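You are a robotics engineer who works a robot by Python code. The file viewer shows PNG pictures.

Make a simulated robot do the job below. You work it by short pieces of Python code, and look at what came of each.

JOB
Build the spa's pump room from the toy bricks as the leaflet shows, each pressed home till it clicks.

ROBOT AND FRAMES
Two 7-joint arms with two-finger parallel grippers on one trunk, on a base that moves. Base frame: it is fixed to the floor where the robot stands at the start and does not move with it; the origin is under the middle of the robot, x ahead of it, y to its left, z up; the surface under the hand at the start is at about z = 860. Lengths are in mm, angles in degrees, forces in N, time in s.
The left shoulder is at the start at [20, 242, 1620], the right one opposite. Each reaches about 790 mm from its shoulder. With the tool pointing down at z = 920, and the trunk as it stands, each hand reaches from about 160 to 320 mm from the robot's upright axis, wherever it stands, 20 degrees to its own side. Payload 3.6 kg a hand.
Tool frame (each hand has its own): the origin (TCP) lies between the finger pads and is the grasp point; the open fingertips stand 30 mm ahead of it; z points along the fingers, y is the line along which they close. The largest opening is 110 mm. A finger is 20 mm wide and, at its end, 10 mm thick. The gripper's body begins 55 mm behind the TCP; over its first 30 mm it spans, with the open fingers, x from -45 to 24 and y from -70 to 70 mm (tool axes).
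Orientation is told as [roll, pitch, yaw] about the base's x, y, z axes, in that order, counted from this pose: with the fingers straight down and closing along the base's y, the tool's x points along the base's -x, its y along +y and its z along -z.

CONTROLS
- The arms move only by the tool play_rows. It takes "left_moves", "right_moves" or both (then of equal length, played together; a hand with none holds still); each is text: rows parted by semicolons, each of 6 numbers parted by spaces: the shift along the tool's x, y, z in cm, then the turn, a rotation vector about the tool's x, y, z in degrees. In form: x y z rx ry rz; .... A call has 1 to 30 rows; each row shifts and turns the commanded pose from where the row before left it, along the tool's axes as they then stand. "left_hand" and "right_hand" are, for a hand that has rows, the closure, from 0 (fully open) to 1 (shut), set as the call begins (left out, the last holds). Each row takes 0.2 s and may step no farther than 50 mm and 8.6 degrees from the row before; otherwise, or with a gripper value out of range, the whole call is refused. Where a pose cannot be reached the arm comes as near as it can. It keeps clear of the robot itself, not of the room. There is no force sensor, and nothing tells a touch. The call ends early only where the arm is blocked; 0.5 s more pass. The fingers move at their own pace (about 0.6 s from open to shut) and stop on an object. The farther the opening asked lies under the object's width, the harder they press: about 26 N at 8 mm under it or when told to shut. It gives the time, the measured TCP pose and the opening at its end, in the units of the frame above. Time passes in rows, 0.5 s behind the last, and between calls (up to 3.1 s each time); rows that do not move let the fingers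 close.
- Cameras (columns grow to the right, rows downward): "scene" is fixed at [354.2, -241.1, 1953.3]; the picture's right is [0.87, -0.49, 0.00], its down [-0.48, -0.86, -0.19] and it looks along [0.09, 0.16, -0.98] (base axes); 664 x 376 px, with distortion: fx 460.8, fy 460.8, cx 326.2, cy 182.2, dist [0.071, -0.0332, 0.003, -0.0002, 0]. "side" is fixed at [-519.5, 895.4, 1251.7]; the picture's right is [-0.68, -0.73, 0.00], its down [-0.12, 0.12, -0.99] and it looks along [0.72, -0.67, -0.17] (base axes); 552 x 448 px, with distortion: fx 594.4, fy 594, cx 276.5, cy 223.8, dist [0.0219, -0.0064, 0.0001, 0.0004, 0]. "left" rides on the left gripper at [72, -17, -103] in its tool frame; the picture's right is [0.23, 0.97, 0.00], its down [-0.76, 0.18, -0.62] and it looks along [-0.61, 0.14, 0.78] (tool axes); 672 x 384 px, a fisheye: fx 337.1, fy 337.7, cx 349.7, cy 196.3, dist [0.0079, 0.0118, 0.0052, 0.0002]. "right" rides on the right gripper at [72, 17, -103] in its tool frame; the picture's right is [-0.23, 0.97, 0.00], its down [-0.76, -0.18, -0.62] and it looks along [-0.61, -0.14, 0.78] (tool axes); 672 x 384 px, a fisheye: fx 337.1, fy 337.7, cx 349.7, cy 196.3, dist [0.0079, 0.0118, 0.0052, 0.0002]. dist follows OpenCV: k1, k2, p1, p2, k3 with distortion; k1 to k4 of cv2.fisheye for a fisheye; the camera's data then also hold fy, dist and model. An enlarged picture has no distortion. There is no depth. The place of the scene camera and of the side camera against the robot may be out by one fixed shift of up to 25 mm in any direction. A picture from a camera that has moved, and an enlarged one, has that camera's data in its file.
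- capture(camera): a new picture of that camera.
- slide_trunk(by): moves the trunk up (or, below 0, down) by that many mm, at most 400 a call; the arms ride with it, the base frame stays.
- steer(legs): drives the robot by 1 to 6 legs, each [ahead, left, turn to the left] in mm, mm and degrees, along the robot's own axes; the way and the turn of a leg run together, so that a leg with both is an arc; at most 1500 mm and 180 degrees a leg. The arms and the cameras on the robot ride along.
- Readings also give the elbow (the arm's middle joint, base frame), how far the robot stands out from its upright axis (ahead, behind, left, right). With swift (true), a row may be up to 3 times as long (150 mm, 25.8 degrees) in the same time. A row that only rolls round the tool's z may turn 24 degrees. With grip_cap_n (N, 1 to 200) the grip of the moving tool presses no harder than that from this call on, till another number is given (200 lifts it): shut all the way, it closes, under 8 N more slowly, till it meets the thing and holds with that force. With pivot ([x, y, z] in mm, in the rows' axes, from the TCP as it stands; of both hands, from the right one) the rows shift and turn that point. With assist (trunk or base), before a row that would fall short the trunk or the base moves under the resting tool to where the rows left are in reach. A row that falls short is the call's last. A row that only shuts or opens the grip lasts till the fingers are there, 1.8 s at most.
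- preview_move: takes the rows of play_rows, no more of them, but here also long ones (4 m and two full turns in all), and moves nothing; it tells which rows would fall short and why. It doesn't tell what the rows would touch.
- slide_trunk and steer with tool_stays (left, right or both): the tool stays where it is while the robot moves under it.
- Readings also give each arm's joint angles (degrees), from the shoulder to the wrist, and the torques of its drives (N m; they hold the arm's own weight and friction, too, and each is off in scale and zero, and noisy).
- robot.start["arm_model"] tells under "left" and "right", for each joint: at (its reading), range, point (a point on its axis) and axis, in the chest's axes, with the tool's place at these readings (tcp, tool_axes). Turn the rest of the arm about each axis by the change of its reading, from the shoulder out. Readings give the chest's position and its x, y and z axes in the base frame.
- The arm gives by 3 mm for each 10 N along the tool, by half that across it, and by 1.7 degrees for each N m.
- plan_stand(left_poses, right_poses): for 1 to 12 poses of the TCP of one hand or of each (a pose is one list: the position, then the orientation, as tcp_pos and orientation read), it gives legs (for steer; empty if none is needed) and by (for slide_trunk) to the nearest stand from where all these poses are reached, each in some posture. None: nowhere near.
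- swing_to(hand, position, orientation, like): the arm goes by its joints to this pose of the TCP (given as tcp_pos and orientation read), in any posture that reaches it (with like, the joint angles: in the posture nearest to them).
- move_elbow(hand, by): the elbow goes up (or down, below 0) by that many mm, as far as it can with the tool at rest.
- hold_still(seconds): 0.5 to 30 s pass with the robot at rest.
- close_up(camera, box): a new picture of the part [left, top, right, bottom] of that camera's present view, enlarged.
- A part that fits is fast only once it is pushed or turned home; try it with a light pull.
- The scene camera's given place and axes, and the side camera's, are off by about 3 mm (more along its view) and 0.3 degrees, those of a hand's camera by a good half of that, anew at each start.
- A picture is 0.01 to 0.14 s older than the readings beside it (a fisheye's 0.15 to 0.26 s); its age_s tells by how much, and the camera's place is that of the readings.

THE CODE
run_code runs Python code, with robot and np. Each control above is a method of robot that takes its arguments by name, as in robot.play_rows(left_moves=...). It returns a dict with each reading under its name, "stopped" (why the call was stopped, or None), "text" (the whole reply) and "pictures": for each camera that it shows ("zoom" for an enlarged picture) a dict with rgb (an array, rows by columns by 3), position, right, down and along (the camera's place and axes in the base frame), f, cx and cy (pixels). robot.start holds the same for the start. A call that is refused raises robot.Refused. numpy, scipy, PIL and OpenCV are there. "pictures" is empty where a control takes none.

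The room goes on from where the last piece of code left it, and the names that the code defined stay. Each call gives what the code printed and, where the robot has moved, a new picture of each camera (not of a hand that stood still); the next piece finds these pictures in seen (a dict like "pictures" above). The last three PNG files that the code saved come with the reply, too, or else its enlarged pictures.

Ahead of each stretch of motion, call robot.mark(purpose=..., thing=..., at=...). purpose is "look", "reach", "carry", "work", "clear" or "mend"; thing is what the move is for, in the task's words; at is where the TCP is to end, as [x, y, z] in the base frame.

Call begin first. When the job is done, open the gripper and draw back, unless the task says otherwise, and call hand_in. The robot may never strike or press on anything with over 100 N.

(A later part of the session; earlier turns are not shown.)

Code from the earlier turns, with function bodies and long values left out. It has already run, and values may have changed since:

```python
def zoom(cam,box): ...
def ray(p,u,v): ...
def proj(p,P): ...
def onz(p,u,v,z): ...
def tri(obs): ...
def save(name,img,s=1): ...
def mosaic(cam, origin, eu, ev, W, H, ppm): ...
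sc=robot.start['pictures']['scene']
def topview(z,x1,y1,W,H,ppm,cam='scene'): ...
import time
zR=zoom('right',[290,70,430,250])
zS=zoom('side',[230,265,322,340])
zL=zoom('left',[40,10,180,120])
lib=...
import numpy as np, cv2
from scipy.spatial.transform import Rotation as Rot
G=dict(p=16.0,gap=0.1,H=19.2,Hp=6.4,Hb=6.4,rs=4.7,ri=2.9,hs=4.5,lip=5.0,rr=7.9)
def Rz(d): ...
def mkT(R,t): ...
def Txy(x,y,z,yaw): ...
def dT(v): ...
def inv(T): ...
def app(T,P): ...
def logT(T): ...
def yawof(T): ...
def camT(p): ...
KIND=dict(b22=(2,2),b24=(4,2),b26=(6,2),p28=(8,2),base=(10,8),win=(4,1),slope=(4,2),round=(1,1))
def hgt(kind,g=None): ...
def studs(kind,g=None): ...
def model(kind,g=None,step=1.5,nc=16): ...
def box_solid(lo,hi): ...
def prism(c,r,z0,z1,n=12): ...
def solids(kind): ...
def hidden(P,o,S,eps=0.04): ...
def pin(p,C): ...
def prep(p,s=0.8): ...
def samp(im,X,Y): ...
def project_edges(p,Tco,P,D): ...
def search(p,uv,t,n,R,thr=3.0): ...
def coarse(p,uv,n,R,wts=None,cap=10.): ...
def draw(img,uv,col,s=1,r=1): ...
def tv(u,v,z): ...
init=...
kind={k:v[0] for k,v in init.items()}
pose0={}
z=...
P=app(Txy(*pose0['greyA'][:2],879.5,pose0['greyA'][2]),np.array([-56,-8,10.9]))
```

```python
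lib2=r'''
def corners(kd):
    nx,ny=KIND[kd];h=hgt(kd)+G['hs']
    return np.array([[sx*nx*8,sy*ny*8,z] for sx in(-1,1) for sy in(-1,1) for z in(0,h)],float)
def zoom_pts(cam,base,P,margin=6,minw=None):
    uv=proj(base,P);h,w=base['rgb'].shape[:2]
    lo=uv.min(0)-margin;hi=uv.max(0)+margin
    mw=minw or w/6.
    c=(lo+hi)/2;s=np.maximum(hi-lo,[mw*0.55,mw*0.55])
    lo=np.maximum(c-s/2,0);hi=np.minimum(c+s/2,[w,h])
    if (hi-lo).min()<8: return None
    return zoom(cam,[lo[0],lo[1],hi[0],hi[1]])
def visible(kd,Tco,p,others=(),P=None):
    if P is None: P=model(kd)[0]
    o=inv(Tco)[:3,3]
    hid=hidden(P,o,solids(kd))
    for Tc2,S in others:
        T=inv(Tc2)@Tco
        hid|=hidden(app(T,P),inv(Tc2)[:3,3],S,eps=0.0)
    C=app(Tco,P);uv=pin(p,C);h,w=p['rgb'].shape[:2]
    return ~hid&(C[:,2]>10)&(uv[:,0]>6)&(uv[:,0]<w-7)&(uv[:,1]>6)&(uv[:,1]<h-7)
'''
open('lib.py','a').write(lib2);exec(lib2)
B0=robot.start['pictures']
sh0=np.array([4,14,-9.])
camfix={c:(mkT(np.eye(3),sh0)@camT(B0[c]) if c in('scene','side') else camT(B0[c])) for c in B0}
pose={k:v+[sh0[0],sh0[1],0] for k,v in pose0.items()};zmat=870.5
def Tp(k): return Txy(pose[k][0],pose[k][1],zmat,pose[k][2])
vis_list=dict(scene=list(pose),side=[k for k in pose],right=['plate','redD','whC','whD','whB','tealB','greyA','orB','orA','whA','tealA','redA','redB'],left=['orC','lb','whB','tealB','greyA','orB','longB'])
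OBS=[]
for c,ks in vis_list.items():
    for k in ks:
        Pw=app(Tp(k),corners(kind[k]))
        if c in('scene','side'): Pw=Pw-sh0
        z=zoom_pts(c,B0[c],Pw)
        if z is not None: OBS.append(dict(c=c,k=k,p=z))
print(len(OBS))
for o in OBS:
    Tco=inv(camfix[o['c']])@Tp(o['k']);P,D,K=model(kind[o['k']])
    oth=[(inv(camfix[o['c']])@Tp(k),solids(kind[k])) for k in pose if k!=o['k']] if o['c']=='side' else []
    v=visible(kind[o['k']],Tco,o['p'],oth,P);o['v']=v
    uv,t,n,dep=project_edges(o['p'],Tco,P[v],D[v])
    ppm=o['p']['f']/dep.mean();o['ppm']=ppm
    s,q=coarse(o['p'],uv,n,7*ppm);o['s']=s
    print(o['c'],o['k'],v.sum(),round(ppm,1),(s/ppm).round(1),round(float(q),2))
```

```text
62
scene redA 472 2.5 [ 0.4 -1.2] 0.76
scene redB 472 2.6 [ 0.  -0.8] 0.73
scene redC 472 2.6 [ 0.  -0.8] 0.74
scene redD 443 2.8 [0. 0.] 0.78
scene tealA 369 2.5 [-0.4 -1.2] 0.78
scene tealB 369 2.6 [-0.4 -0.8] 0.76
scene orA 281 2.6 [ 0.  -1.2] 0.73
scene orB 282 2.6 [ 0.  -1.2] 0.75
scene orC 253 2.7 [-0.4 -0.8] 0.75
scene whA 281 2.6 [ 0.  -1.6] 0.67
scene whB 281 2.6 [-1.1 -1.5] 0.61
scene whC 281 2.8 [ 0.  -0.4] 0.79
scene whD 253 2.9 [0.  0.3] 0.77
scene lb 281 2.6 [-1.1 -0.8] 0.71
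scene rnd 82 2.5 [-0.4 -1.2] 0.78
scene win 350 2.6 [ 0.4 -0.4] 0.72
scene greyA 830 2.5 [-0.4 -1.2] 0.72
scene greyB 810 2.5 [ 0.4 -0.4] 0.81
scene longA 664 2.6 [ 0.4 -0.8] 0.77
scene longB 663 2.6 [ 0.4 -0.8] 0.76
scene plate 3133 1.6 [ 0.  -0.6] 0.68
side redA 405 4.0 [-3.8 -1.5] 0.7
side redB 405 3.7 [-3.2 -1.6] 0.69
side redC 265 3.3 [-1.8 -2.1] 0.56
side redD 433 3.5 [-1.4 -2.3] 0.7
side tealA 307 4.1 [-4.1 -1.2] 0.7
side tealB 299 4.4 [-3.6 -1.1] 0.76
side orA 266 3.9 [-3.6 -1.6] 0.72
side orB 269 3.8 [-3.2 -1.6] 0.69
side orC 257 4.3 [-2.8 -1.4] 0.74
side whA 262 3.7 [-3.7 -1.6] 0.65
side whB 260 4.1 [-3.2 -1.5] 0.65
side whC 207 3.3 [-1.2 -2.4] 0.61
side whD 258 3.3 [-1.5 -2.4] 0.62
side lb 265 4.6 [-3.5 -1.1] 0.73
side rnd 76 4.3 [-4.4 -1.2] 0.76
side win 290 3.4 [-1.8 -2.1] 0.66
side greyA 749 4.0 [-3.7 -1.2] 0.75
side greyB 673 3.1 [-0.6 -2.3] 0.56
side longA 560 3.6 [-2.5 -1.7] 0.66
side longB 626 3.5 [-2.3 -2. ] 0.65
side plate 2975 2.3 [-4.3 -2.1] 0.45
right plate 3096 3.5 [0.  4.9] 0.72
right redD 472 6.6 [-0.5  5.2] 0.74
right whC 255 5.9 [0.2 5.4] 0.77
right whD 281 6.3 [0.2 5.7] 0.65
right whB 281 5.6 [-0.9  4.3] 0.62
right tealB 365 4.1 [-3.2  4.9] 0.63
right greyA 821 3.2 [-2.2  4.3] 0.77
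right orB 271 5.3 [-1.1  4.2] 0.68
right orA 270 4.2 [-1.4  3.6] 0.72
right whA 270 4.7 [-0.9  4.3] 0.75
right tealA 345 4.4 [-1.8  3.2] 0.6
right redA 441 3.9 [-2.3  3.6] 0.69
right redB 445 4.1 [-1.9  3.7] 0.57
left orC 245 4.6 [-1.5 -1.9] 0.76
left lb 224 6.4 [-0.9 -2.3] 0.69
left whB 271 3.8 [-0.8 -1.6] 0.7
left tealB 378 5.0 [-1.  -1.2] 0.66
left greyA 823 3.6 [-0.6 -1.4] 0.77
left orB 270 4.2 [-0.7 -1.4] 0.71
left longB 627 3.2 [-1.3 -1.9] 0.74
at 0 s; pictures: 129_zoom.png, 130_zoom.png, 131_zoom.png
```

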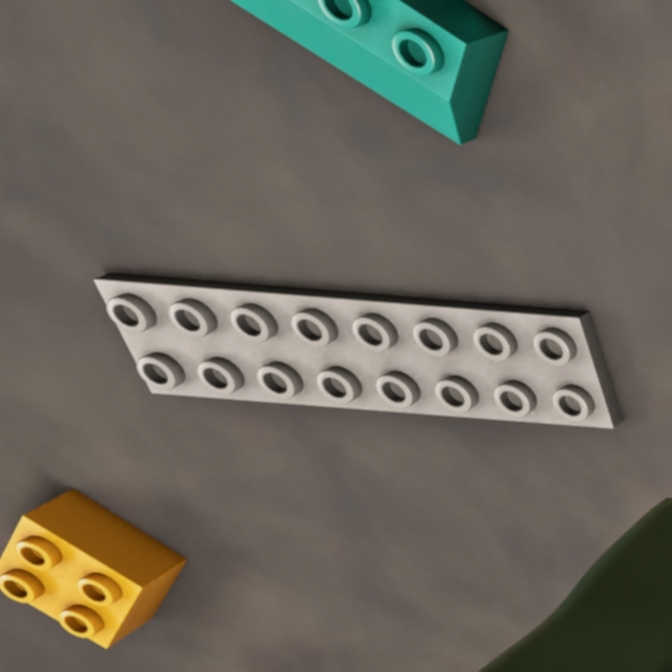

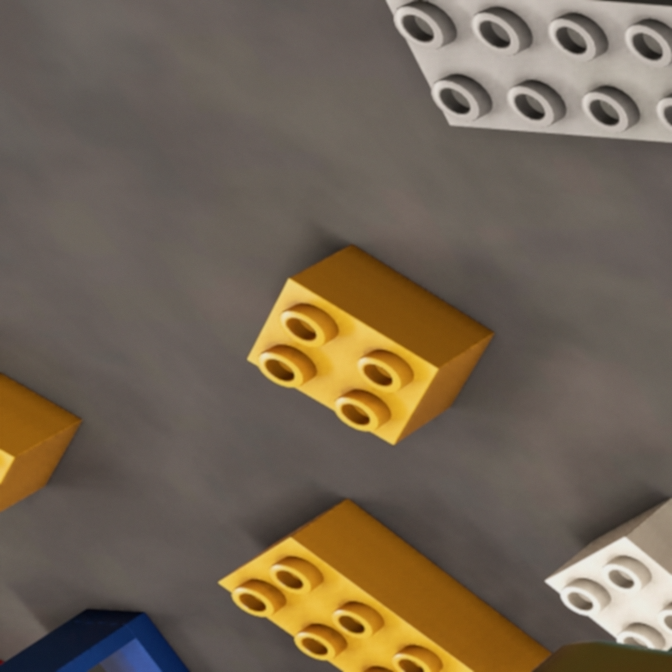

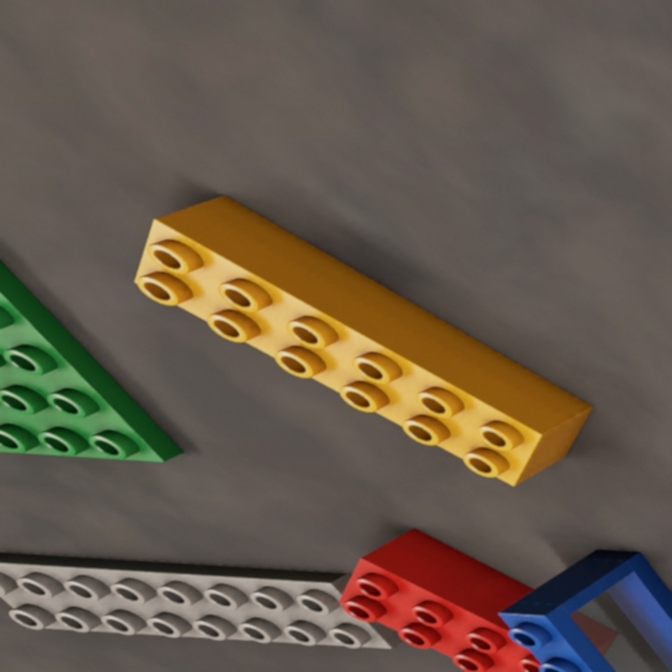

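```python
OBS=[o for o in OBS if not(o['c']=='side' and o['k']=='plate')]
cams=['scene','side','right','left'];names=list(pose);gk=['gap','H','Hp','Hb','rs','ri','hs','lip','rr']
cam0={c:camT(B0[c]) for c in cams}
def unpack(x):
    C={}
    for i,c in enumerate(cams):
        v=x[6*i:6*i+6];T=cam0[c].copy();T[:3,3]+=v[:3];T[:3,:3]=Rot.from_rotvec(np.radians(v[3:])).as_matrix()@T[:3,:3];C[c]=T
    n=24;zm=x[n];n+=1
    g=dict(G);g.update(zip(gk,x[n:n+len(gk)]));n+=len(gk)
    PP={k:Txy(x[n+3*i],x[n+3*i+1],zm,x[n+3*i+2]) for i,k in enumerate(names)}
    return C,g,PP
x=np.r_[sh0,0,0,0,sh0,0,0,0,np.zeros(12),zmat,[G[k] for k in gk],np.concatenate([pose[k] for k in names])]
g0=np.array([G[k] for k in gk])
def corr(x,Rmm,first=False):
    C,g,PP=unpack(x);M={kd:model(kd,g) for kd in KIND}
    for o in OBS:
        P,D,K=M[kind[o['k']]];v=o['v']
        uv,t,n,dep=project_edges(o['p'],inv(C[o['c']])@PP[o['k']],P[v],D[v])
        if first: uv=uv+o['s']
        off,st,ok=search(o['p'],uv,t,n,max(2.,Rmm*o['ppm']))
        o['idx']=np.where(v)[0][ok];o['q']=(uv+n*off[:,None])[ok];o['n']=n[ok];o['w']=np.where(K[v][ok]>=3,0.5,1.0)
def res(x):
    C,g,PP=unpack(x);M={kd:model(kd,g)[0] for kd in KIND};r=[]
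    for o in OBS:
        uv=pin(o['p'],app(inv(C[o['c']])@PP[o['k']],M[kind[o['k']]][o['idx']]))
        r.append(((uv-o['q'])*o['n']).sum(1)*o['w']*(0.3 if o['k']=='plate' else 1))
    return np.concatenate(r)
def prior(x):
    return np.r_[(x[0:3]-x[6:9])/5,x[0:3]/25,x[3:6]/.3,x[9:12]/.3,x[12:15]/2,x[15:18]/.25,x[18:21]/2,x[21:24]/.25,(x[25:25+len(gk)]-g0)/2]
def gn(x,resf,priorf,it=3,c=0.7,h=1e-3,sig=3.0):
    for _ in range(it):
        r=resf(x);pr=priorf(x)
        J=np.zeros((len(r),len(x)));Jp=np.zeros((len(pr),len(x)))
        for i in range(len(x)):
            y=x.copy();y[i]+=h;J[:,i]=(resf(y)-r)/h;Jp[:,i]=(priorf(y)-pr)/h
        dx=np.zeros(len(x))
        for k in range(8):
            rr=r+J@dx;cc=c*max(1,2**(3-k));w=1/(1+(rr/cc)**2)/sig**2
            Hs=J.T@(J*w[:,None])+Jp.T@Jp+1e-6*np.eye(len(x))
            dx=-np.linalg.solve(Hs,J.T@(w*r)+Jp.T@pr)
        x=x+dx
    return x,np.linalg.inv(Hs)
t0=time.time()
for i,Rmm in enumerate([1.0,1.0,0.7,0.5]):
    corr(x,Rmm,i==0);x,cov=gn(x,res,prior,it=1 if i else 2);r=res(x);print(i,len(r),np.median(np.abs(r)).round(3),round(time.time()-t0,1))
np.set_printoptions(suppress=True,precision=2,linewidth=160)
print(x[:24].reshape(4,6),x[24],dict(zip(gk,x[25:25+len(gk)].round(2))))
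print(np.sqrt(np.diag(cov))[:34])
C,g,PP=unpack(x)
tiles=[]
for o in OBS:
    if (o['c'],o['k']) in [('side','lb'),('side','tealB'),('side','rnd'),('right','redD'),('side','win'),('left','greyA')]:
        im=o['p']['rgb'].copy();P=model(kind[o['k']],g)[0][o['v']];uv=pin(o['p'],app(inv(C[o['c']])@PP[o['k']],P))
        c=(uv.min(0)+uv.max(0))/2;s=(uv.max(0)-uv.min(0)).max()*1.15;f=500/s
        im=cv2.warpAffine(im,np.array([[f,0,250-c[0]*f],[0,f,250-c[1]*f]]),(500,500),flags=cv2.INTER_CUBIC)
        draw(im,(uv-c)*f+250,(255,0,255),1,1.0);tiles.append(im)
save('a.png',np.vstack([np.hstack(tiles[:3]),np.hstack(tiles[3:6])]))
```

```text
0 28514 0.123 8.6
1 28615 0.122 12.7
2 28550 0.118 16.7
3 28531 0.116 20.2
[[  8.63   5.15 -11.93   0.46   0.16   0.04]
 [  4.54   5.32  -9.09   0.11   0.     0.15]
 [ -1.68  -0.77  -0.81   0.3    0.15  -0.05]
 [  1.63   0.74   0.88  -0.03  -0.14   0.01]] 872.2224386371918 {'gap': np.float64(0.24), 'H': np.float64(18.9), 'Hp': np.float64(6.12), 'Hb': np.float64(5.89), 'rs': np.float64(4.59), 'ri': np.float64(2.88), 'hs': np.float64(4.2), 'lip': np.float64(6.85), 'rr': np.float64(7.66)}
[2.04 1.74 1.56 0.05 0.08 0.1  2.15 2.09 1.45 0.01 0.01 0.11 1.53 1.44 1.43 0.02 0.03 0.1  1.53 1.44 1.43 0.04 0.04 0.1  1.45 0.02 0.03 0.05 0.36 0.03 0.03
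 0.03 0.09 0.14]
at 0 s; pictures: a.png
```

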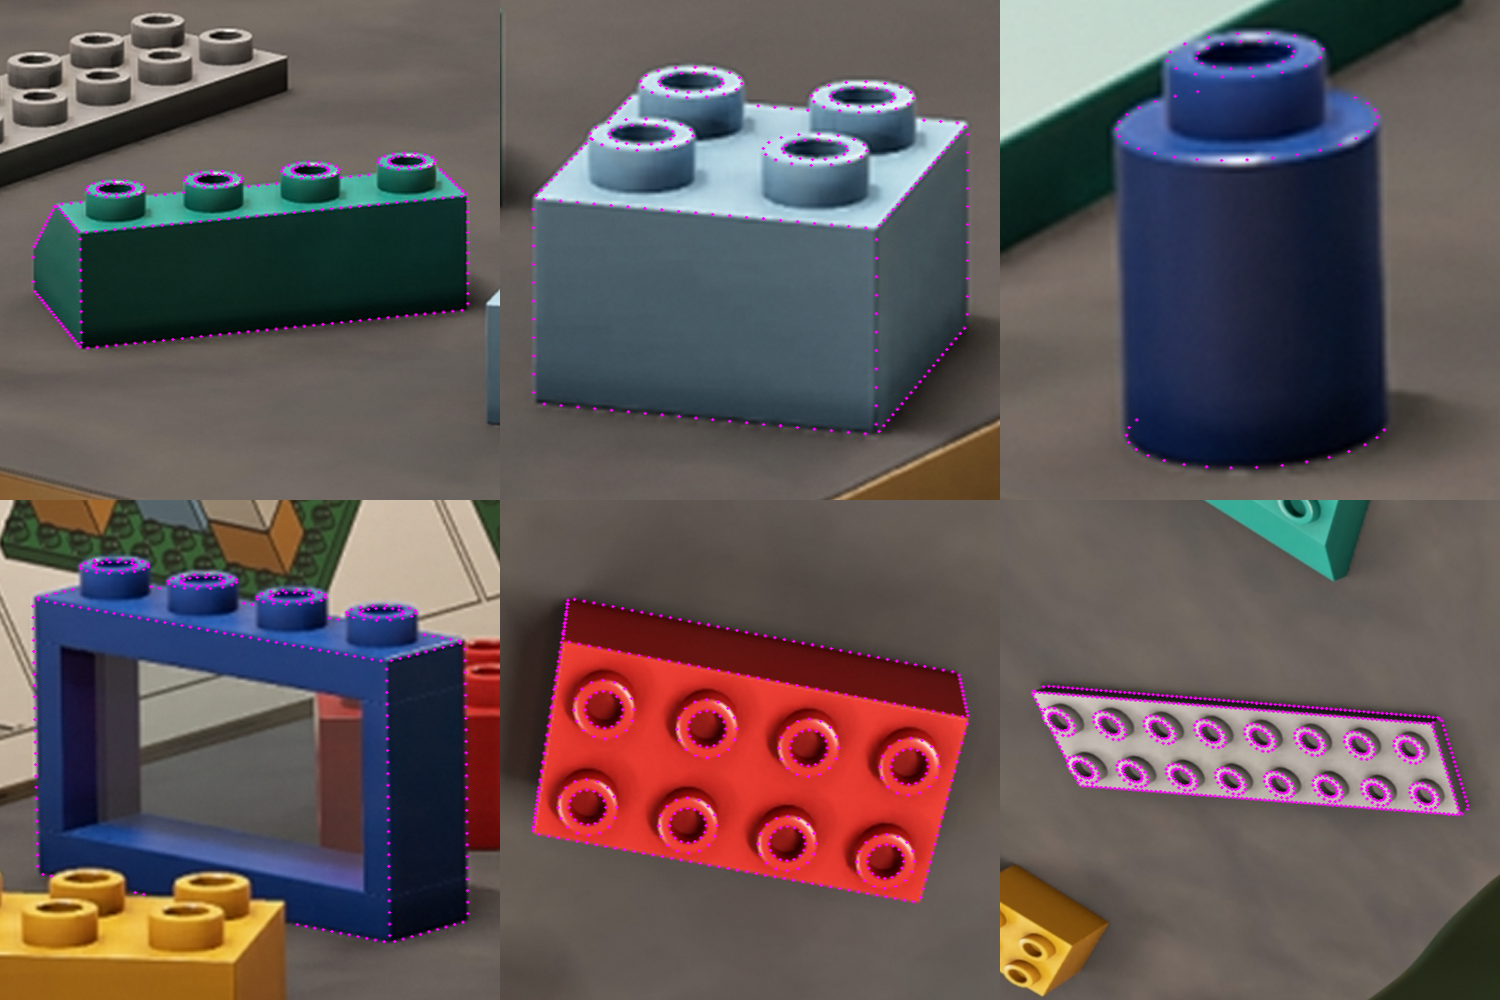

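```python
G.update(dict(gap=0.23,H=18.9,Hp=6.1,Hb=6.05,rs=4.6,ri=2.88,hs=4.2,lip=6.85,rr=7.66))
def hgt(kind,g=None):
    g=g or G
    return dict(p28=g['Hp'],base=g['Hb'],win=g['H']+19.2).get(kind,g['H'])
CAMFIX={c:C[c].copy() for c in('scene','side')}
zmat=x[24]
WP={k:PP[k].copy() for k in PP}
for k in WP: print(k,WP[k][:3,3].round(1),round(yawof(WP[k]),1))
z=zoom('side',[80,90,180,195]);save('a.png',z['rgb'],2);zg=z
z=zoom('right',[100,80,620,300]);save('b.png',z['rgb'],2);zg2=z
z=zoom('side',[355,100,425,180]);save('c.png',z['rgb'],2);zg3=z
```

```text
redA [627.3 234.1 872.2] -172.8
redB [666.1 155.2 872.2] 175.6
redC [ 694.9 -113.8  872.2] -127.7
redD [ 410.8 -253.4  872.2] -114.1
tealA [552.6 227.7 872.2] -63.2
tealB [364.1 158.6 872.2] 65.1
orA [594.8 150.9 872.2] -113.2
orB [544.2  47.  872.2] -125.1
orC [305.5  52.6 872.2] -77.9
whA [604.7  96.5 872.2] -140.9
whB [391.2  27.6 872.2] -153.2
whC [ 458.7 -329.5  872.2] -122.3
whD [ 402.6 -398.8  872.2] -73.6
lb [287.8 149.9 872.2] -148.8
rnd [486.1 252.3 872.2] -106.6
win [689.  -56.7 872.2] -171.1
greyA [456.4 141.9 872.2] -81.5
greyB [ 717.6 -225.5  872.2] -81.5
longA [649.   33.5 872.2] -140.1
longB [575.  -90.  872.2] -127.4
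plate [ 575.7 -265.2  872.2] 8.6
at 0 s; pictures: a.png, b.png, c.png
```

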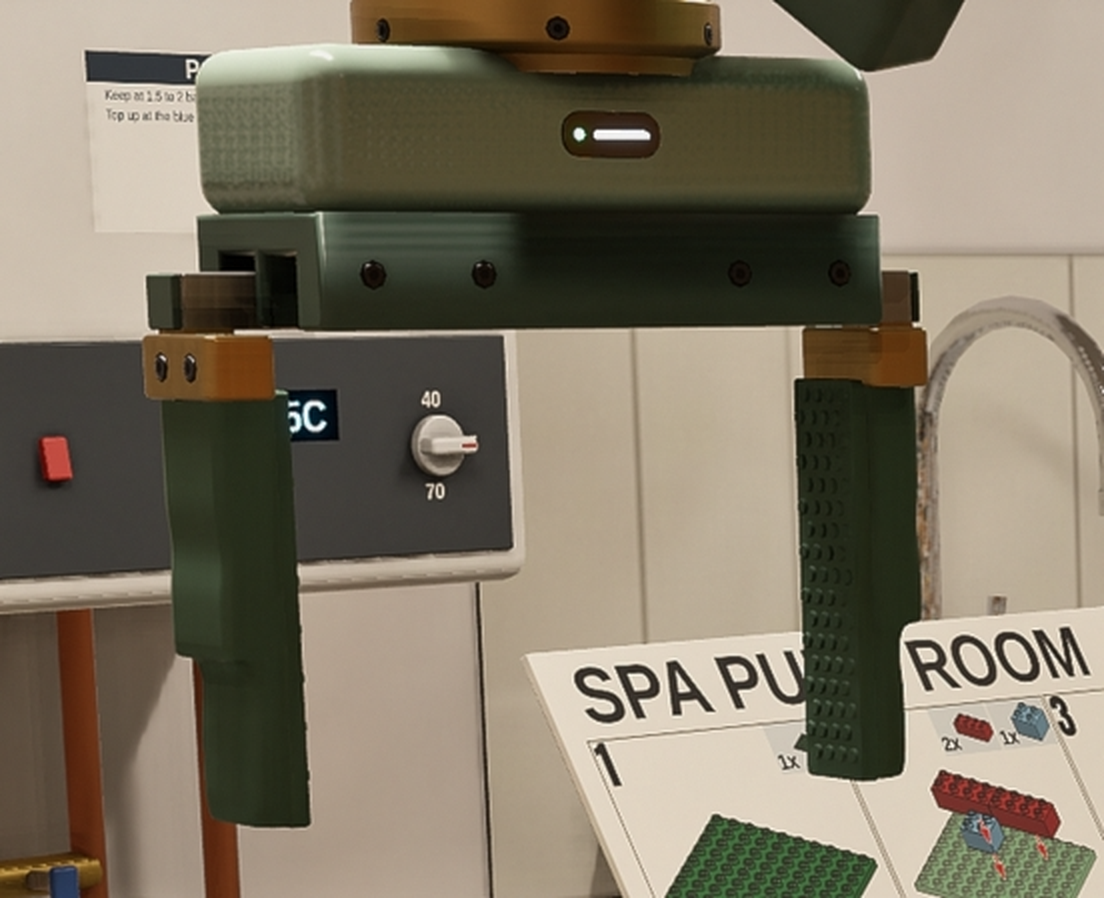

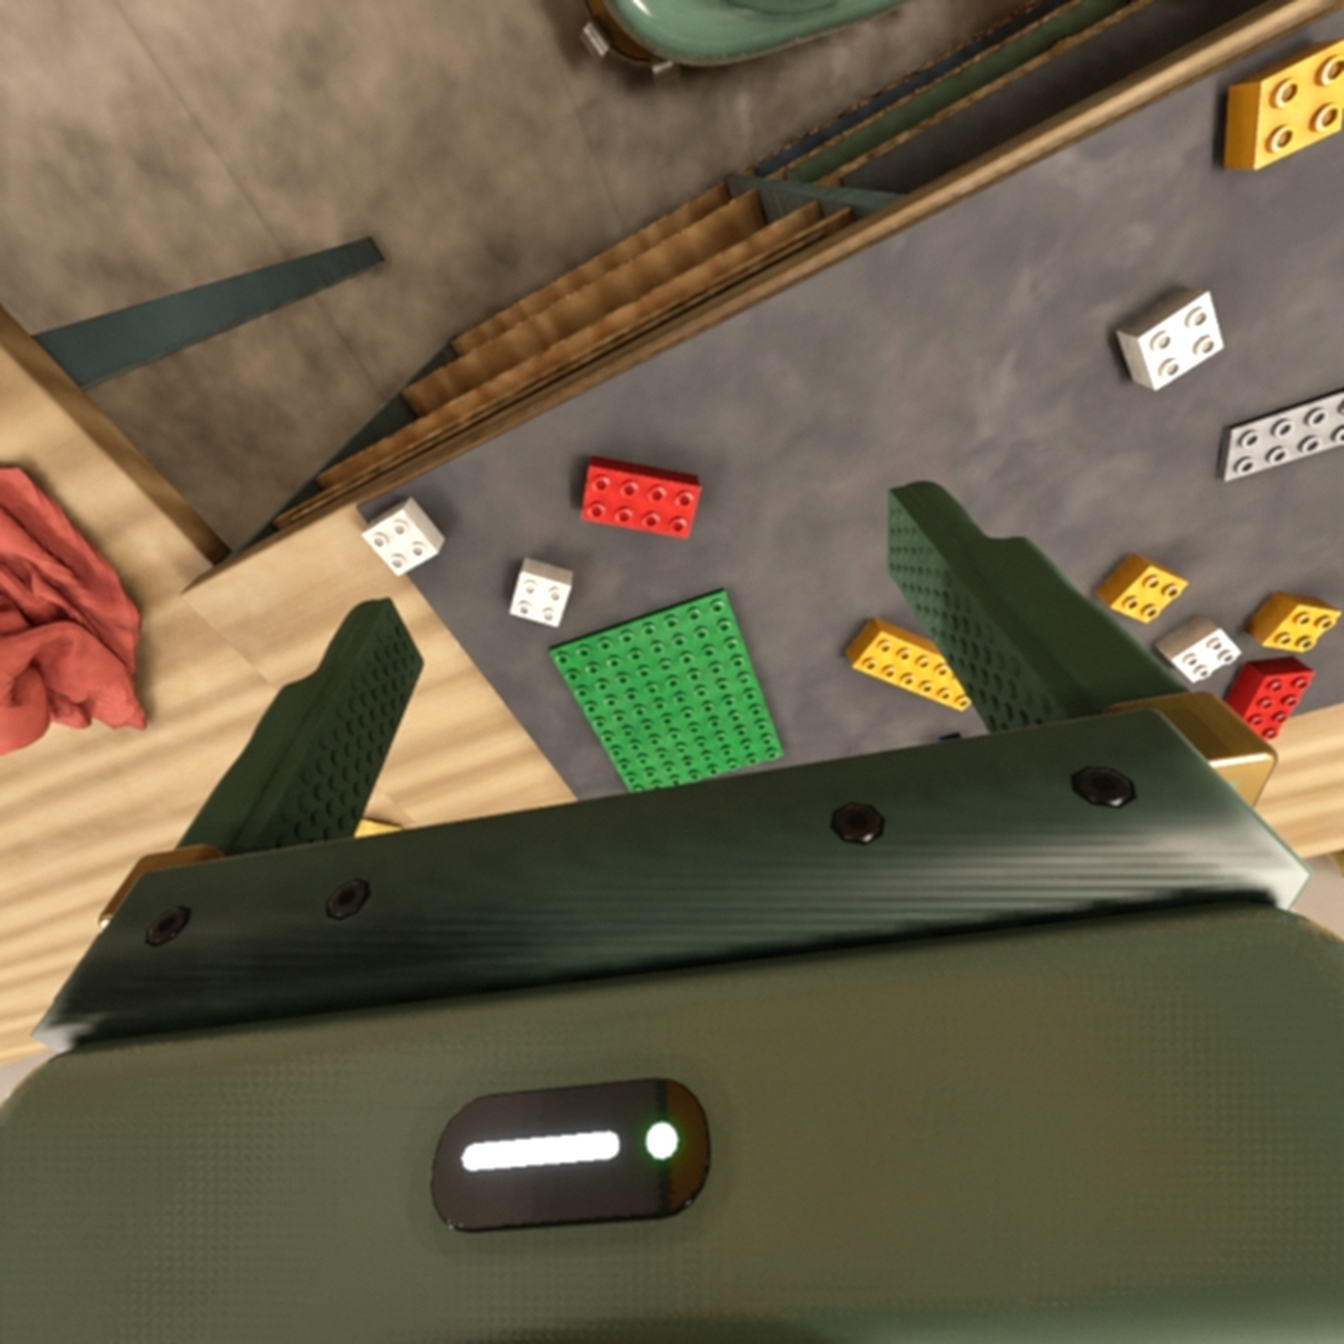

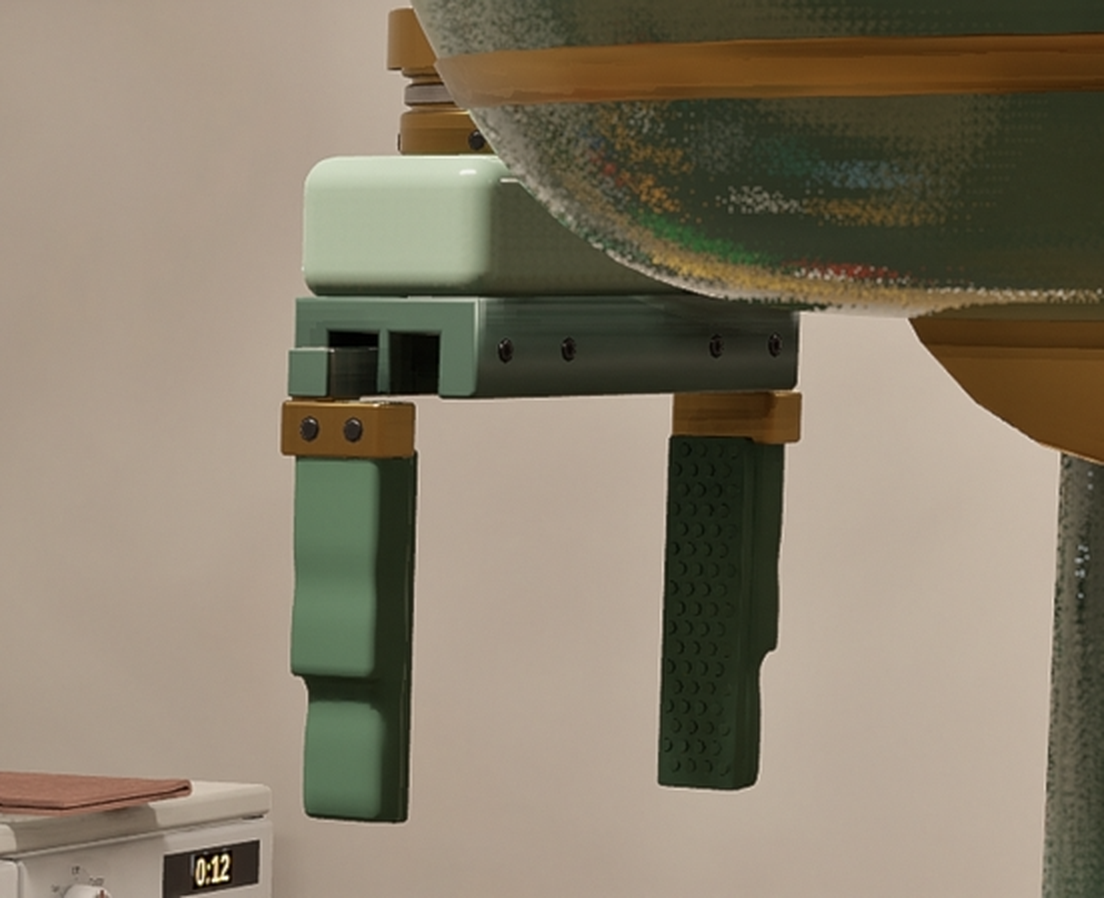

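```python
def withT(p,T):
    q=dict(p);q.update(position=T[:3,3],right=T[:3,0],down=T[:3,1],along=T[:3,2]);return q
pz=withT(zg2,C['right'])
nrm=np.array([np.cos(np.radians(11.5)),np.sin(np.radians(11.5)),0]);tan=np.array([-nrm[1],nrm[0],0])
for nm,(u,v),z in [('div foot',(728,177),0),('right foot',(455,345),0),('low shelf',(1030,5),0),('table edge',(1290,0),860),('table edge',(185,592),860),('wheel',(588,50),60),('wheel2',(665,72),60),('base',(720,65),120),('leg',(375,240),0)]:
    P=onz(pz,u/2,v/2,z);print(nm,P.round(),'a,b',(P@nrm).round(),(P@tan).round(),'r',np.hypot(*P[:2]).round())
pl=withT(B0['left'],C['left'])
for nm,(u,v),z in [('table left edge',(346,100),860),('bench leg foot',(530,180),0),('bench edge',(560,150),150),('bench edge',(605,5),150),('bench top',(600,335),860)]:
    P=onz(pl,u,v,z);print(nm,P.round())
AM=robot.start['arm_model']
def fk(q,side='right',all_=False):
    m=AM[side];T=np.eye(4);pts=[];axs=[]
    for i in range(7):
        ax=np.array(m['axis'][i]);ax=ax/np.linalg.norm(ax);pt=np.array(m['point'][i])
        pts.append(app(T,pt));axs.append(T[:3,:3]@ax)
        R=Rot.from_rotvec(ax*np.radians(q[i]-m['at'][i])).as_matrix()
        T=T@mkT(R,pt-R@pt)
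    u,_,vt=np.linalg.svd(np.array(m['tool_axes']).T)
    Tt=T@mkT(u@vt,m['tcp'])
    return (Tt,np.array(pts),np.array(axs)) if all_ else Tt
R0=np.diag([-1.,1,-1])
def Ttool(pos,yaw): return mkT(Rz(yaw)@R0,pos)
def ik(Tg,q0,side='right',it=60,qref=None):
    rng=np.array(AM[side]['range']);q=np.array(q0,float);mid=rng.mean(1);hw=(rng[:,1]-rng[:,0])/2
    for _ in range(it):
        T,pts,axs=fk(q,side,True)
        e=np.r_[Tg[:3,3]-T[:3,3],200*Rot.from_matrix(Tg[:3,:3]@T[:3,:3].T).as_rotvec()]
        J=np.vstack([np.cross(axs,T[:3,3]-pts).T,200*axs.T])*np.pi/180
        Ji=J.T@np.linalg.inv(J@J.T+0.02*np.eye(6))
        u=(q-mid)/hw;gq=-6*u**5*1.0
        if qref is not None: gq=gq-0.05*(q-qref)*np.array([0,1,0,0,0,0,0])
        dq=Ji@e+(np.eye(7)-Ji@J)@gq
        dq*=min(1,15/np.abs(dq).max());q=np.clip(q+dq,rng[:,0],rng[:,1])
    T,pts,axs=fk(q,side,True)
    e=np.r_[Tg[:3,3]-T[:3,3],200*Rot.from_matrix(Tg[:3,:3]@T[:3,:3].T).as_rotvec()]
    return q,np.linalg.norm(e),pts
qs=AM['right']['at']
for th,cx,cy,cz in [(55,0,0,1350),(65,0,0,1350),(55,20,-40,1350),(45,20,0,1300),(65,0,-40,1300)]:
    Tc=Txy(cx,cy,cz,th);print('stand',th,cx,cy,cz,app(Tc,np.array([20,-242,0])).round())
    for k in ['redA','redB','greyB','whD','lb','orC','plate','redD']:
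        for dz in (36,):
            P=WP[k][:3,3]+[0,0,dz];Tg=inv(Tc)@Ttool(P,th-30);q,e,pts=ik(Tg,qs)
            print('  ',k,q.round(),round(e,1),'elbow',pts[3].round())
```

```text
div foot [311. -84.   0.] a,b 288.0 -145.0 r 323.0
right foot [ 431. -570.    0.] a,b 309.0 -645.0 r 715.0
low shelf [223. 332.   0.] a,b 284.0 281.0 r 400.0
table edge [271.  59. 860.] a,b 277.0 3.0 r 277.0
table edge [ 414. -572.  860.] a,b 292.0 -643.0 r 706.0
wheel [ 137. -250.   60.] a,b 84.0 -272.0 r 285.0
wheel2 [ 180. -157.   60.] a,b 146.0 -189.0 r 239.0
base [194. -92. 120.] a,b 172.0 -128.0 r 214.0
leg [ 263. -634.    0.] a,b 131.0 -674.0 r 687.0
table left edge [414. 455. 860.]
bench leg foot [ 924. 1528.    0.]
bench edge [ 660. 1463.  150.]
bench edge [  30. 1337.  150.]
bench top [ 991. 1528.  860.]
stand 55 0 0 1350 [ 210. -122. 1350.]
   redA [ 59.  14. -11.  12.  42. -84.  42.] 1.3 elbow [ 294. -314. -133.]
   redB [ 45.  23.  -4.  34.  49. -98.  42.] 0.0 elbow [ 244. -364. -181.]
   greyB [  4.  50.  28.  45.  70. -98.  10.] 0.0 elbow [  60. -490. -187.]
   whD [ -40.    2.   77.  103.   76. -113.   -3.] 0.0 elbow [-175. -280. -242.]
   lb [  -5.    1.  -19.  113.   52. -138.  101.] 0.0 elbow [  20. -240. -313.]
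   orC [ -19.   15.  -14.  127.   58. -132.   98.] 0.0 elbow [ -52. -314. -296.]
   plate [ -30.   31.   49.   90.   77. -110.   25.] 0.0 elbow [ -92. -420. -232.]
   redD [ -43.    3.   53.  121.   71. -113.   26.] 0.0 elbow [-178. -279. -240.]
stand 65 0 0 1350 [ 228.  -84. 1350.]
   redA [  35.   26.   -1.   49.   55. -106.   47.] 0.0 elbow [ 205. -379. -212.]
   redB [  27.   34.    5.   55.   61. -107.   42.] 0.0 elbow [ 161. -417. -217.]
   greyB [-17.  48.  50.  50.  73. -98.  -2.] 0.0 elbow [ -17. -488. -190.]
   whD [ -41.   -5.   89.   98.   77. -111.  -21.] 0.0 elbow [-187. -244. -235.]
   lb [ -11.    9.  -15.  120.   57. -137.   99.] 0.0 elbow [ -13. -282. -309.]
   orC [ -29.   22.   -9.  132.   57. -123.   94.] 0.0 elbow [ -94. -354. -269.]
   plate [ -34.   21.   66.   90.   76. -113.    8.] 0.0 elbow [-129. -377. -240.]
   redD [ -45.   -8.   65.  119.   72. -110.    7.] 0.0 elbow [-192. -225. -230.]
stand 55 20 -40 1350 [ 230. -162. 1350.]
   redA [ 57.  11. -13.  17.  42. -87.  48.] 13.3 elbow [ 294. -297. -141.]
   redB [ 50.  19.  -7.  28.  47. -94.  44.] 0.0 elbow [ 264. -342. -169.]
   greyB [  -1.   47.   26.   58.   73. -102.   21.] 0.0 elbow [  44. -479. -203.]
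   whD [ -42.   -3.   71.  111.   75. -112.    2.] 0.0 elbow [-182. -251. -239.]
   lb [   0.   -2.  -23.  107.   51. -137.  105.] 0.0 elbow [  49. -222. -311.]
   orC [ -15.    6.  -16.  123.   53. -136.   99.] 0.0 elbow [ -31. -266. -308.]
   plate [ -31.   30.   44.   97.   77. -111.   33.] 0.0 elbow [ -99. -413. -234.]
   redD [ -45.    2.   44.  126.   67. -112.   34.] 0.0 elbow [-186. -274. -234.]
stand 45 20 0 1300 [ 205. -157. 1300.]
   redA [ 63.   5. -17.  17.  45. -94.  59.] 8.2 elbow [ 310. -259. -117.]
   redB [  54.   14.  -11.   32.   50. -104.   57.] 0.0 elbow [ 283. -310. -154.]
   greyB [  16.   48.   15.   57.   75. -112.   33.] 0.0 elbow [ 102. -480. -186.]
   whD [ -44.   10.   67.  115.   86. -123.   23.] 0.0 elbow [-182. -320. -226.]
   lb [  -4.  -19.  -17.  114.   41. -150.  100.] 0.1 elbow [  25. -131. -293.]
   orC [ -16.  -16.   -8.  130.   43. -151.   88.] 0.1 elbow [ -35. -150. -294.]
   plate [ -30.   45.   35.   99.   88. -113.   50.] 0.0 elbow [ -63. -473. -194.]
   redD [ -45.   17.   42.  131.   81. -122.   55.] 0.0 elbow [-173. -353. -221.]
stand 65 0 -40 1300 [ 228. -124. 1300.]
   redA [  43.   25.   -3.   47.   57. -113.   53.] 0.0 elbow [ 236. -371. -186.]
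   redB [  34.   34.    1.   56.   65. -116.   50.] 0.0 elbow [ 189. -415. -199.]
   greyB [ -20.   48.   50.   64.   81. -111.   14.] 0.0 elbow [ -28. -490. -185.]
   whD [ -45.   -7.   86.  112.   87. -121.   -5.] 0.0 elbow [-201. -231. -222.]
   lb [  -5.  -18.   -1.  121.   45. -153.   85.] 0.1 elbow [  23. -145. -298.]
   orC [ -20.   -8.    3.  136.   59. -156.   88.] 0.1 elbow [ -56. -199. -301.]
   plate [ -39.   24.   63.  101.   87. -121.   25.] 0.0 elbow [-143. -393. -221.]
   redD [ -48.   -5.   62.  131.   81. -121.   25.] 0.0 elbow [-205. -241. -218.]
at 0 s; pictures: none, as the robot has not moved
```

```python
# model frame: u = -x of the plate, v = -y of the plate (open front faces left)
def slot(i0,i1,j0,j1,z,yaw):
    u=((i0+i1)/2-4.5)*16;v=((j0+j1)/2-3.5)*16
    return Txy(-u,-v,6.4+z,yaw)   # in the plate's frame
Hb=19.2
SL=dict(r1=slot(1,4,5,6,0,0),r2=slot(5,8,5,6,0,0),lb=slot(4,5,2,3,0,0),rnd=slot(4,4,3,3,Hb,0),o1=slot(1,2,1,2,0,0),o2=slot(7,8,1,2,0,0),
 win=slot(3,6,6,6,Hb,0),w1=slot(1,2,5,6,Hb,0),w2=slot(7,8,5,6,Hb,0),w3=slot(1,2,1,2,Hb,0),w4=slot(7,8,1,2,Hb,0),
 l1=slot(1,2,1,6,2*Hb,90),l2=slot(7,8,1,6,2*Hb,90),g1=slot(1,8,5,6,3*Hb,0),g2=slot(1,8,1,2,3*Hb,0),
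 r3=slot(3,4,2,5,3*Hb+6.4,90),r4=slot(5,6,2,5,3*Hb+6.4,90),t1=slot(3,4,2,5,4*Hb+6.4,90),t2=slot(5,6,2,5,4*Hb+6.4,-90),top=slot(4,5,3,4,5*Hb+6.4,0))
for s in('t1','t2'): print(s,app(SL[s],np.c_[studs('slope'),np.zeros(4)]))
def rect_pts(T,a,b,n=40):
    t=np.linspace(-1,1,n);o=np.ones(n)
    P=np.concatenate([np.c_[a*t,b*o],np.c_[a*t,-b*o],np.c_[a*o,b*t],np.c_[-a*o,b*t]])
    return app(T,np.c_[P,np.zeros(len(P))])
def clearance(k,yaw,opening,others):
    best=(999,None)
    for s in(-1,1):
        Tf=Txy(*WP[k][:3,3],yaw)@Txy(0,s*(opening/2+5),0,0);P=rect_pts(Tf,10,5)
        for k2 in others:
            if k2==k: continue
            nx,ny=KIND[kind[k2]];q=np.abs(app(inv(WP[k2]),P)[:,:2])-[nx*8,ny*8]
            d=(np.linalg.norm(np.maximum(q,0),axis=1)+np.minimum(q.max(1),0)).min()
            if d<best[0]: best=(round(d,1),k2)
    return best
for k in WP:
    if k=='plate': continue
    nx,ny=KIND[kind[k]];y=yawof(WP[k])
    print(k,'across',round((y+90)%180-90),clearance(k,y,ny*16+14,WP),'| along',round((y+180)%180-90),clearance(k,y+90,nx*16+14,WP) if nx<6 else None)
for th,a,b,cz in [(70,-30,-10,1340),(62,-25,10,1340),(62,-25,10,1320),(78,-30,-45,1340)]:
    c=a*nrm+b*tan;Tc=Txy(c[0],c[1],cz,th);print('stand',th,c.round(),cz,app(Tc,np.array([20,-242,0])).round())
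    for k,dz in [('redA',36),('redB',36),('greyB',30),('whD',36),('lb',36),('orC',36),('orC',110),('plate',42),('plate',190),('redD',36),('redD',150)]:
        P=WP[k][:3,3]+[0,0,dz];Tg=inv(Tc)@Ttool(P,8.6);q,e,pts=ik(Tg,qs)
        print('  ',k,dz,q.round(),round(e,1),'elbow',pts[3].round())
```

```text
t1 [[  8.  -24.   89.6]
 [  8.   -8.   89.6]
 [  8.    8.   89.6]
 [  8.   24.   89.6]]
t2 [[ -8.   24.   89.6]
 [ -8.    8.   89.6]
 [ -8.   -8.   89.6]
 [ -8.  -24.   89.6]]
redA across 7 (np.float64(27.9), 'redB') | along -83 (np.float64(4.0), 'tealA')
redB across -4 (np.float64(32.7), 'redA') | along 86 (np.float64(1.5), 'orA')
redC across 52 (np.float64(18.4), 'win') | along -38 (np.float64(8.4), 'win')
redD across 66 (np.float64(35.7), 'whC') | along -24 (np.float64(47.0), 'plate')
tealA across -63 (np.float64(8.4), 'redA') | along 27 (np.float64(16.1), 'orA')
tealB across 65 (np.float64(27.1), 'lb') | along -25 (np.float64(33.6), 'lb')
orA across 67 (np.float64(4.3), 'redB') | along -23 (np.float64(8.2), 'whA')
orB across 55 (np.float64(32.6), 'longA') | along -35 (np.float64(27.7), 'whA')
orC across -78 (np.float64(33.4), 'whB') | along 12 (np.float64(45.5), 'lb')
whA across 39 (np.float64(5.9), 'orA') | along -51 (np.float64(17.1), 'orA')
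whB across 27 (np.float64(44.5), 'orC') | along -63 (np.float64(37.7), 'orC')
whC across 58 (np.float64(13.9), 'plate') | along -32 (np.float64(16.2), 'plate')
whD across -74 (np.float64(41.3), 'whC') | along 16 (np.float64(45.1), 'whC')
lb across 31 (np.float64(24.6), 'tealB') | along -59 (np.float64(22.9), 'tealB')
rnd across 73 (np.float64(12.1), 'tealA') | along -17 (np.float64(24.6), 'greyA')
win across 9 (np.float64(-0.8), 'redC') | along -81 (np.float64(23.0), 'longB')
greyA across -82 (np.float64(41.7), 'tealB') | along 8 None
greyB across -81 (np.float64(33.2), 'plate') | along 9 None
longA across 40 (np.float64(27.7), 'whA') | along -50 None
longB across 53 (np.float64(60.8), 'win') | along -37 None
stand 70 [-27. -16.  -0.] 1340 [ 207.  -80. 1340.]
   redA 36 [  37.   28.   10.   44.   49. -106.   68.] 0.0 elbow [ 206. -395. -200.]
   redB 36 [  28.   35.   15.   49.   56. -107.   63.] 0.0 elbow [ 162. -428. -207.]
   greyB 30 [-15.  51.  57.  38.  69. -96.  18.] 0.0 elbow [ -10. -500. -175.]
   whD 36 [ -42.   -4.   92.   96.   79. -113.    8.] 0.0 elbow [-190. -247. -232.]
   lb 36 [ -12.   -3.    1.  122.   52. -141.  113.] 0.1 elbow [ -17. -226. -311.]
   orC 36 [ -30.   12.    4.  133.   59. -129.  113.] 0.0 elbow [-108. -308. -278.]
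   orC 110 [ -11.  -23.   29.  144.   53. -164.   89.] 39.5 elbow [ -13. -133. -292.]
   plate 42 [ -35.   22.   72.   87.   78. -116.   35.] 0.0 elbow [-133. -382. -235.]
   plate 190 [ -54.   29.   82.  102.  111. -134.   61.] 0.0 elbow [-188. -420. -153.]
   redD 36 [ -44.   -8.   70.  118.   76. -113.   36.] 0.0 elbow [-190. -228. -233.]
   redD 150 [ -56.   -2.   78.  132.  104. -131.   59.] 0.0 elbow [-235. -259. -182.]
stand 62 [-26.   5.   0.] 1340 [ 197.  -91. 1340.]
   redA 36 [ 46.  23.   2.  33.  45. -99.  63.] 0.0 elbow [ 248. -365. -176.]
   redB 36 [  39.   30.    8.   40.   50. -103.   58.] 0.0 elbow [ 209. -402. -191.]
   greyB 30 [  1.  54.  40.  32.  66. -93.  16.] 0.0 elbow [  46. -506. -166.]
   whD 36 [ -41.    2.   86.   97.   79. -115.   10.] 0.0 elbow [-181. -280. -237.]
   lb 36 [ -10.   -4.   -4.  119.   51. -141.  110.] 0.1 elbow [  -5. -220. -311.]
   orC 36 [ -26.   12.   -0.  131.   60. -132.  111.] 0.0 elbow [ -85. -308. -288.]
   orC 110 [ -11.  -23.   23.  143.   49. -163.   85.] 40.9 elbow [ -10. -130. -291.]
   plate 42 [ -32.   28.   62.   86.   79. -114.   36.] 0.0 elbow [-107. -412. -230.]
   plate 190 [ -51.   38.   75.  101.  111. -133.   62.] 0.0 elbow [-153. -456. -150.]
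   redD 36 [ -42.   -0.   64.  117.   75. -115.   38.] 0.0 elbow [-181. -265. -239.]
   redD 150 [ -55.    7.   72.  132.  104. -131.   62.] 0.0 elbow [-226. -309. -182.]
stand 62 [-26.   5.   0.] 1320 [ 197.  -91. 1320.]
   redA 36 [  45.   23.    3.   40.   48. -106.   68.] 0.0 elbow [ 242. -367. -182.]
   redB 36 [  37.   31.    8.   46.   54. -109.   62.] 0.0 elbow [ 204. -405. -194.]
   greyB 30 [ -3.  54.  43.  39.  70. -99.  21.] 0.0 elbow [  32. -506. -168.]
   whD 36 [ -42.    2.   87.  100.   83. -119.   14.] 0.0 elbow [-188. -281. -232.]
   lb 36 [  -9.  -11.    1.  122.   48. -148.  106.] 0.1 elbow [   0. -181. -307.]
   orC 36 [ -25.   11.    1.  135.   66. -141.  115.] 0.1 elbow [ -81. -302. -290.]
   orC 110 [  -1.  -23.   30.  144.   38. -164.   72.] 97.4 elbow [  38. -133. -293.]
   plate 42 [ -34.   29.   64.   89.   83. -118.   40.] 0.0 elbow [-115. -417. -223.]
   plate 190 [ -54.   39.   77.  102.  115. -135.   65.] 0.0 elbow [-156. -462. -137.]
   redD 36 [ -44.    0.   65.  121.   80. -119.   42.] 0.0 elbow [-188. -270. -233.]
   redD 150 [ -58.    9.   74.  134.  109. -133.   65.] 0.0 elbow [-233. -318. -168.]
stand 78 [-20. -50.  -0.] 1340 [ 220.  -81. 1340.]
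   redA 36 [  30.   32.   16.   50.   53. -109.   72.] 0.0 elbow [ 173. -415. -211.]
   redB 36 [  19.   39.   22.   55.   60. -109.   68.] 0.0 elbow [ 121. -446. -215.]
   greyB 30 [ -25.   44.   71.   47.   69. -100.   22.] 0.0 elbow [ -60. -478. -190.]
   whD 36 [ -42.  -12.   97.   98.   80. -111.    7.] 0.0 elbow [-193. -204. -227.]
   lb 36 [ -12.   -4.    6.  122.   52. -141.  116.] 0.1 elbow [ -19. -223. -310.]
   orC 36 [ -32.    9.    8.  134.   58. -128.  116.] 0.0 elbow [-119. -294. -276.]
   orC 110 [ -12.  -23.   33.  144.   55. -164.   95.] 38.4 elbow [ -15. -134. -292.]
   plate 42 [ -37.   14.   79.   90.   78. -116.   36.] 0.0 elbow [-156. -347. -237.]
   plate 190 [ -57.   20.   87.  106.  112. -135.   62.] 0.0 elbow [-216. -378. -154.]
   redD 36 [ -46.  -15.   74.  120.   75. -110.   36.] 0.0 elbow [-195. -189. -222.]
   redD 150 [ -55.  -11.   83.  134.  103. -130.   58.] 0.0 elbow [-235. -209. -180.]
at 0 s; pictures: none, as the robot has not moved
```

```python
tests=[('redA',36,7),('redA',70,7),('redB',36,86),('greyB',30,-81),('rnd',36,8),('whD',36,16),('lb',36,31),('lb',80,31),('orC',36,12),('orC',80,12),('plate',190,8.6),('redD',130,8)]
for th,a,b,cz in [(70,-30,-10,1360),(70,-30,-25,1355),(70,-30,-25,1365),(66,-30,-15,1355),(75,-30,-45,1365)]:
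    c=a*nrm+b*tan;Tc=Txy(c[0],c[1],cz,th);print('stand',th,c.round(),cz,app(Tc,np.array([20,-242,0])).round())
    s=''
    for k,dz,yw in tests:
        P=WP[k][:3,3]+[0,0,dz];Tg=inv(Tc)@Ttool(P,yw);q,e,pts=ik(Tg,qs,qref=np.array([0,25,0,0,0,0,0]))
        s+=f' {k}{dz}:q4={q[3]:.0f},q6={q[5]:.0f},q7={q[6]:.0f},e={e:.0f};'
    print(s)
poses=[[*(WP[k][:3,3]+[0,0,dz]),0,0,yw] for k,dz,yw in tests]
poses=[[float(v) for v in p] for p in poses]
try:
    r=robot.plan_stand(right_poses=poses);print(r['text'])
except Exception as e: print(e)
```

```text
stand 70 [-27. -16.  -0.] 1360 [ 207.  -80. 1360.]
 redA36:q4=38,q6=-99,q7=65,e=0; redA70:q4=48,q6=-110,q7=72,e=0; redB36:q4=43,q6=-100,q7=-17,e=0; greyB30:q4=29,q6=-93,q7=99,e=0; rnd36:q4=77,q6=-119,q7=97,e=0; whD36:q4=93,q6=-107,q7=-2,e=0; lb36:q4=118,q6=-125,q7=111,e=0; lb80:q4=126,q6=-138,q7=124,e=0; orC36:q4=129,q6=-118,q7=113,e=0; orC80:q4=137,q6=-129,q7=126,e=0; plate190:q4=101,q6=-132,q7=58,e=0; redD130:q4=128,q6=-124,q7=51,e=0;
stand 70 [-24. -30.  -0.] 1355 [ 210.  -94. 1355.]
 redA36:q4=34,q6=-98,q7=66,e=0; redA70:q4=45,q6=-110,q7=72,e=0; redB36:q4=42,q6=-100,q7=-15,e=0; greyB30:q4=38,q6=-99,q7=103,e=0; rnd36:q4=75,q6=-119,q7=98,e=0; whD36:q4=97,q6=-108,q7=1,e=0; lb36:q4=117,q6=-128,q7=113,e=0; lb80:q4=124,q6=-152,q7=120,e=0; orC36:q4=129,q6=-122,q7=117,e=0; orC80:q4=137,q6=-132,q7=131,e=0; plate190:q4=104,q6=-133,q7=62,e=0; redD130:q4=131,q6=-125,q7=55,e=0;
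stand 70 [-24. -30.  -0.] 1365 [ 210.  -94. 1365.]
 redA36:q4=30,q6=-94,q7=63,e=0; redA70:q4=42,q6=-106,q7=71,e=0; redB36:q4=39,q6=-97,q7=-18,e=0; greyB30:q4=33,q6=-95,q7=101,e=0; rnd36:q4=73,q6=-116,q7=96,e=0; whD36:q4=95,q6=-106,q7=-0,e=0; lb36:q4=115,q6=-125,q7=110,e=0; lb80:q4=123,q6=-138,q7=123,e=0; orC36:q4=127,q6=-119,q7=114,e=0; orC80:q4=135,q6=-130,q7=127,e=0; plate190:q4=103,q6=-132,q7=60,e=0; redD130:q4=130,q6=-123,q7=53,e=0;
stand 66 [-26. -21.  -0.] 1355 [ 203. -101. 1355.]
 redA36:q4=24,q6=-92,q7=62,e=0; redA70:q4=39,q6=-106,q7=70,e=0; redB36:q4=36,q6=-97,q7=-18,e=0; greyB30:q4=33,q6=-96,q7=101,e=0; rnd36:q4=72,q6=-117,q7=96,e=0; whD36:q4=97,q6=-109,q7=2,e=0; lb36:q4=116,q6=-128,q7=112,e=0; lb80:q4=123,q6=-155,q7=116,e=0; orC36:q4=128,q6=-123,q7=116,e=0; orC80:q4=135,q6=-133,q7=131,e=0; plate190:q4=103,q6=-132,q7=62,e=0; redD130:q4=130,q6=-125,q7=57,e=0;
stand 75 [-20. -50.  -0.] 1365 [ 219.  -93. 1365.]
 redA36:q4=36,q6=-98,q7=66,e=0; redA70:q4=47,q6=-109,q7=73,e=0; redB36:q4=44,q6=-99,q7=-15,e=0; greyB30:q4=40,q6=-98,q7=104,e=0; rnd36:q4=75,q6=-117,q7=97,e=0; whD36:q4=96,q6=-104,q7=-1,e=0; lb36:q4=116,q6=-125,q7=112,e=0; lb80:q4=123,q6=-137,q7=125,e=0; orC36:q4=128,q6=-118,q7=117,e=0; orC80:q4=136,q6=-130,q7=129,e=0; plate190:q4=105,q6=-132,q7=61,e=0; redD130:q4=131,q6=-122,q7=52,e=0;
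legs: [[0.0, -150.0, 0.0], [0.0, 0.0, 60.0]]
by: -700.0
at 0 s; pictures: scene, side
```

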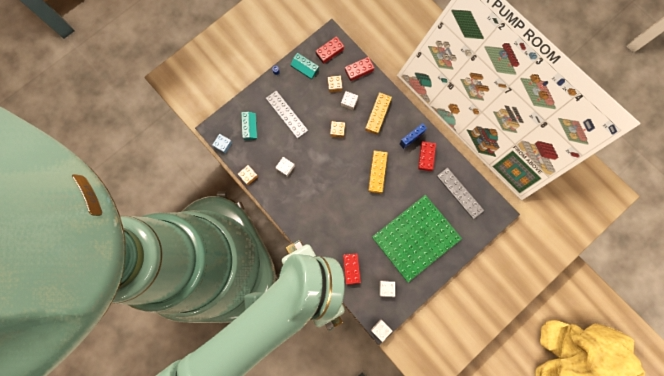

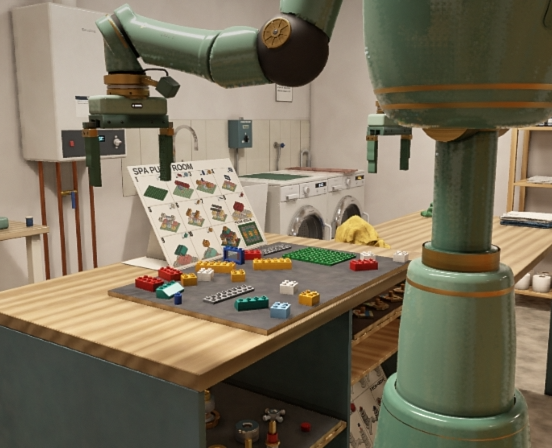

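```python
def test_stand(th,a,b,cz,tests):
    c=a*nrm+b*tan;Tc=Txy(c[0],c[1],cz-1620.8,th);out=[]
    for k,dz,yw in tests:
        P=app(inv(Tc),WP[k][:3,3]+[0,0,dz])
        r=robot.plan_stand(right_poses=[[float(P[0]),float(P[1]),float(P[2]),0.,0.,float(yw-th)]])
        out.append((k,dz,r.get('legs'),r.get('by')))
    print(th,a,b,cz,[o for o in out if o[2] or o[3] or o[2] is None])
test_stand(72,-30,-30,1360,tests)
test_stand(72,-30,-30,1330,tests)
test_stand(75,-20,-45,1360,tests)
save('a.png',np.zeros((8,8,3)))
```

```text
72 -30 -30 1360 [('redA', 36, [[0.0, -75.0, 0.0]], -200.0), ('redA', 70, [[0.0, -75.0, 0.0]], -200.0), ('redB', 36, [[0.0, -75.0, 0.0]], -200.0), ('greyB', 30, [[0.0, -75.0, 0.0]], -100.0), ('rnd', 36, [], -100.0)]
72 -30 -30 1330 [('redA', 36, [[0.0, -75.0, 0.0]], -200.0), ('redA', 70, [[0.0, -75.0, 0.0]], -200.0), ('redB', 36, [[0.0, -75.0, 0.0]], -100.0), ('greyB', 30, [[0.0, -75.0, 0.0]], -100.0), ('rnd', 36, [], -100.0)]
75 -20 -45 1360 [('redA', 36, [[0.0, -75.0, 0.0]], -200.0), ('redA', 70, [[0.0, -75.0, 0.0]], -200.0), ('redB', 36, [[0.0, -75.0, 0.0]], -100.0), ('greyB', 30, [[0.0, -75.0, 0.0]], -100.0), ('rnd', 36, [], -100.0)]
at 0 s; pictures: scene, side, a.png
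```

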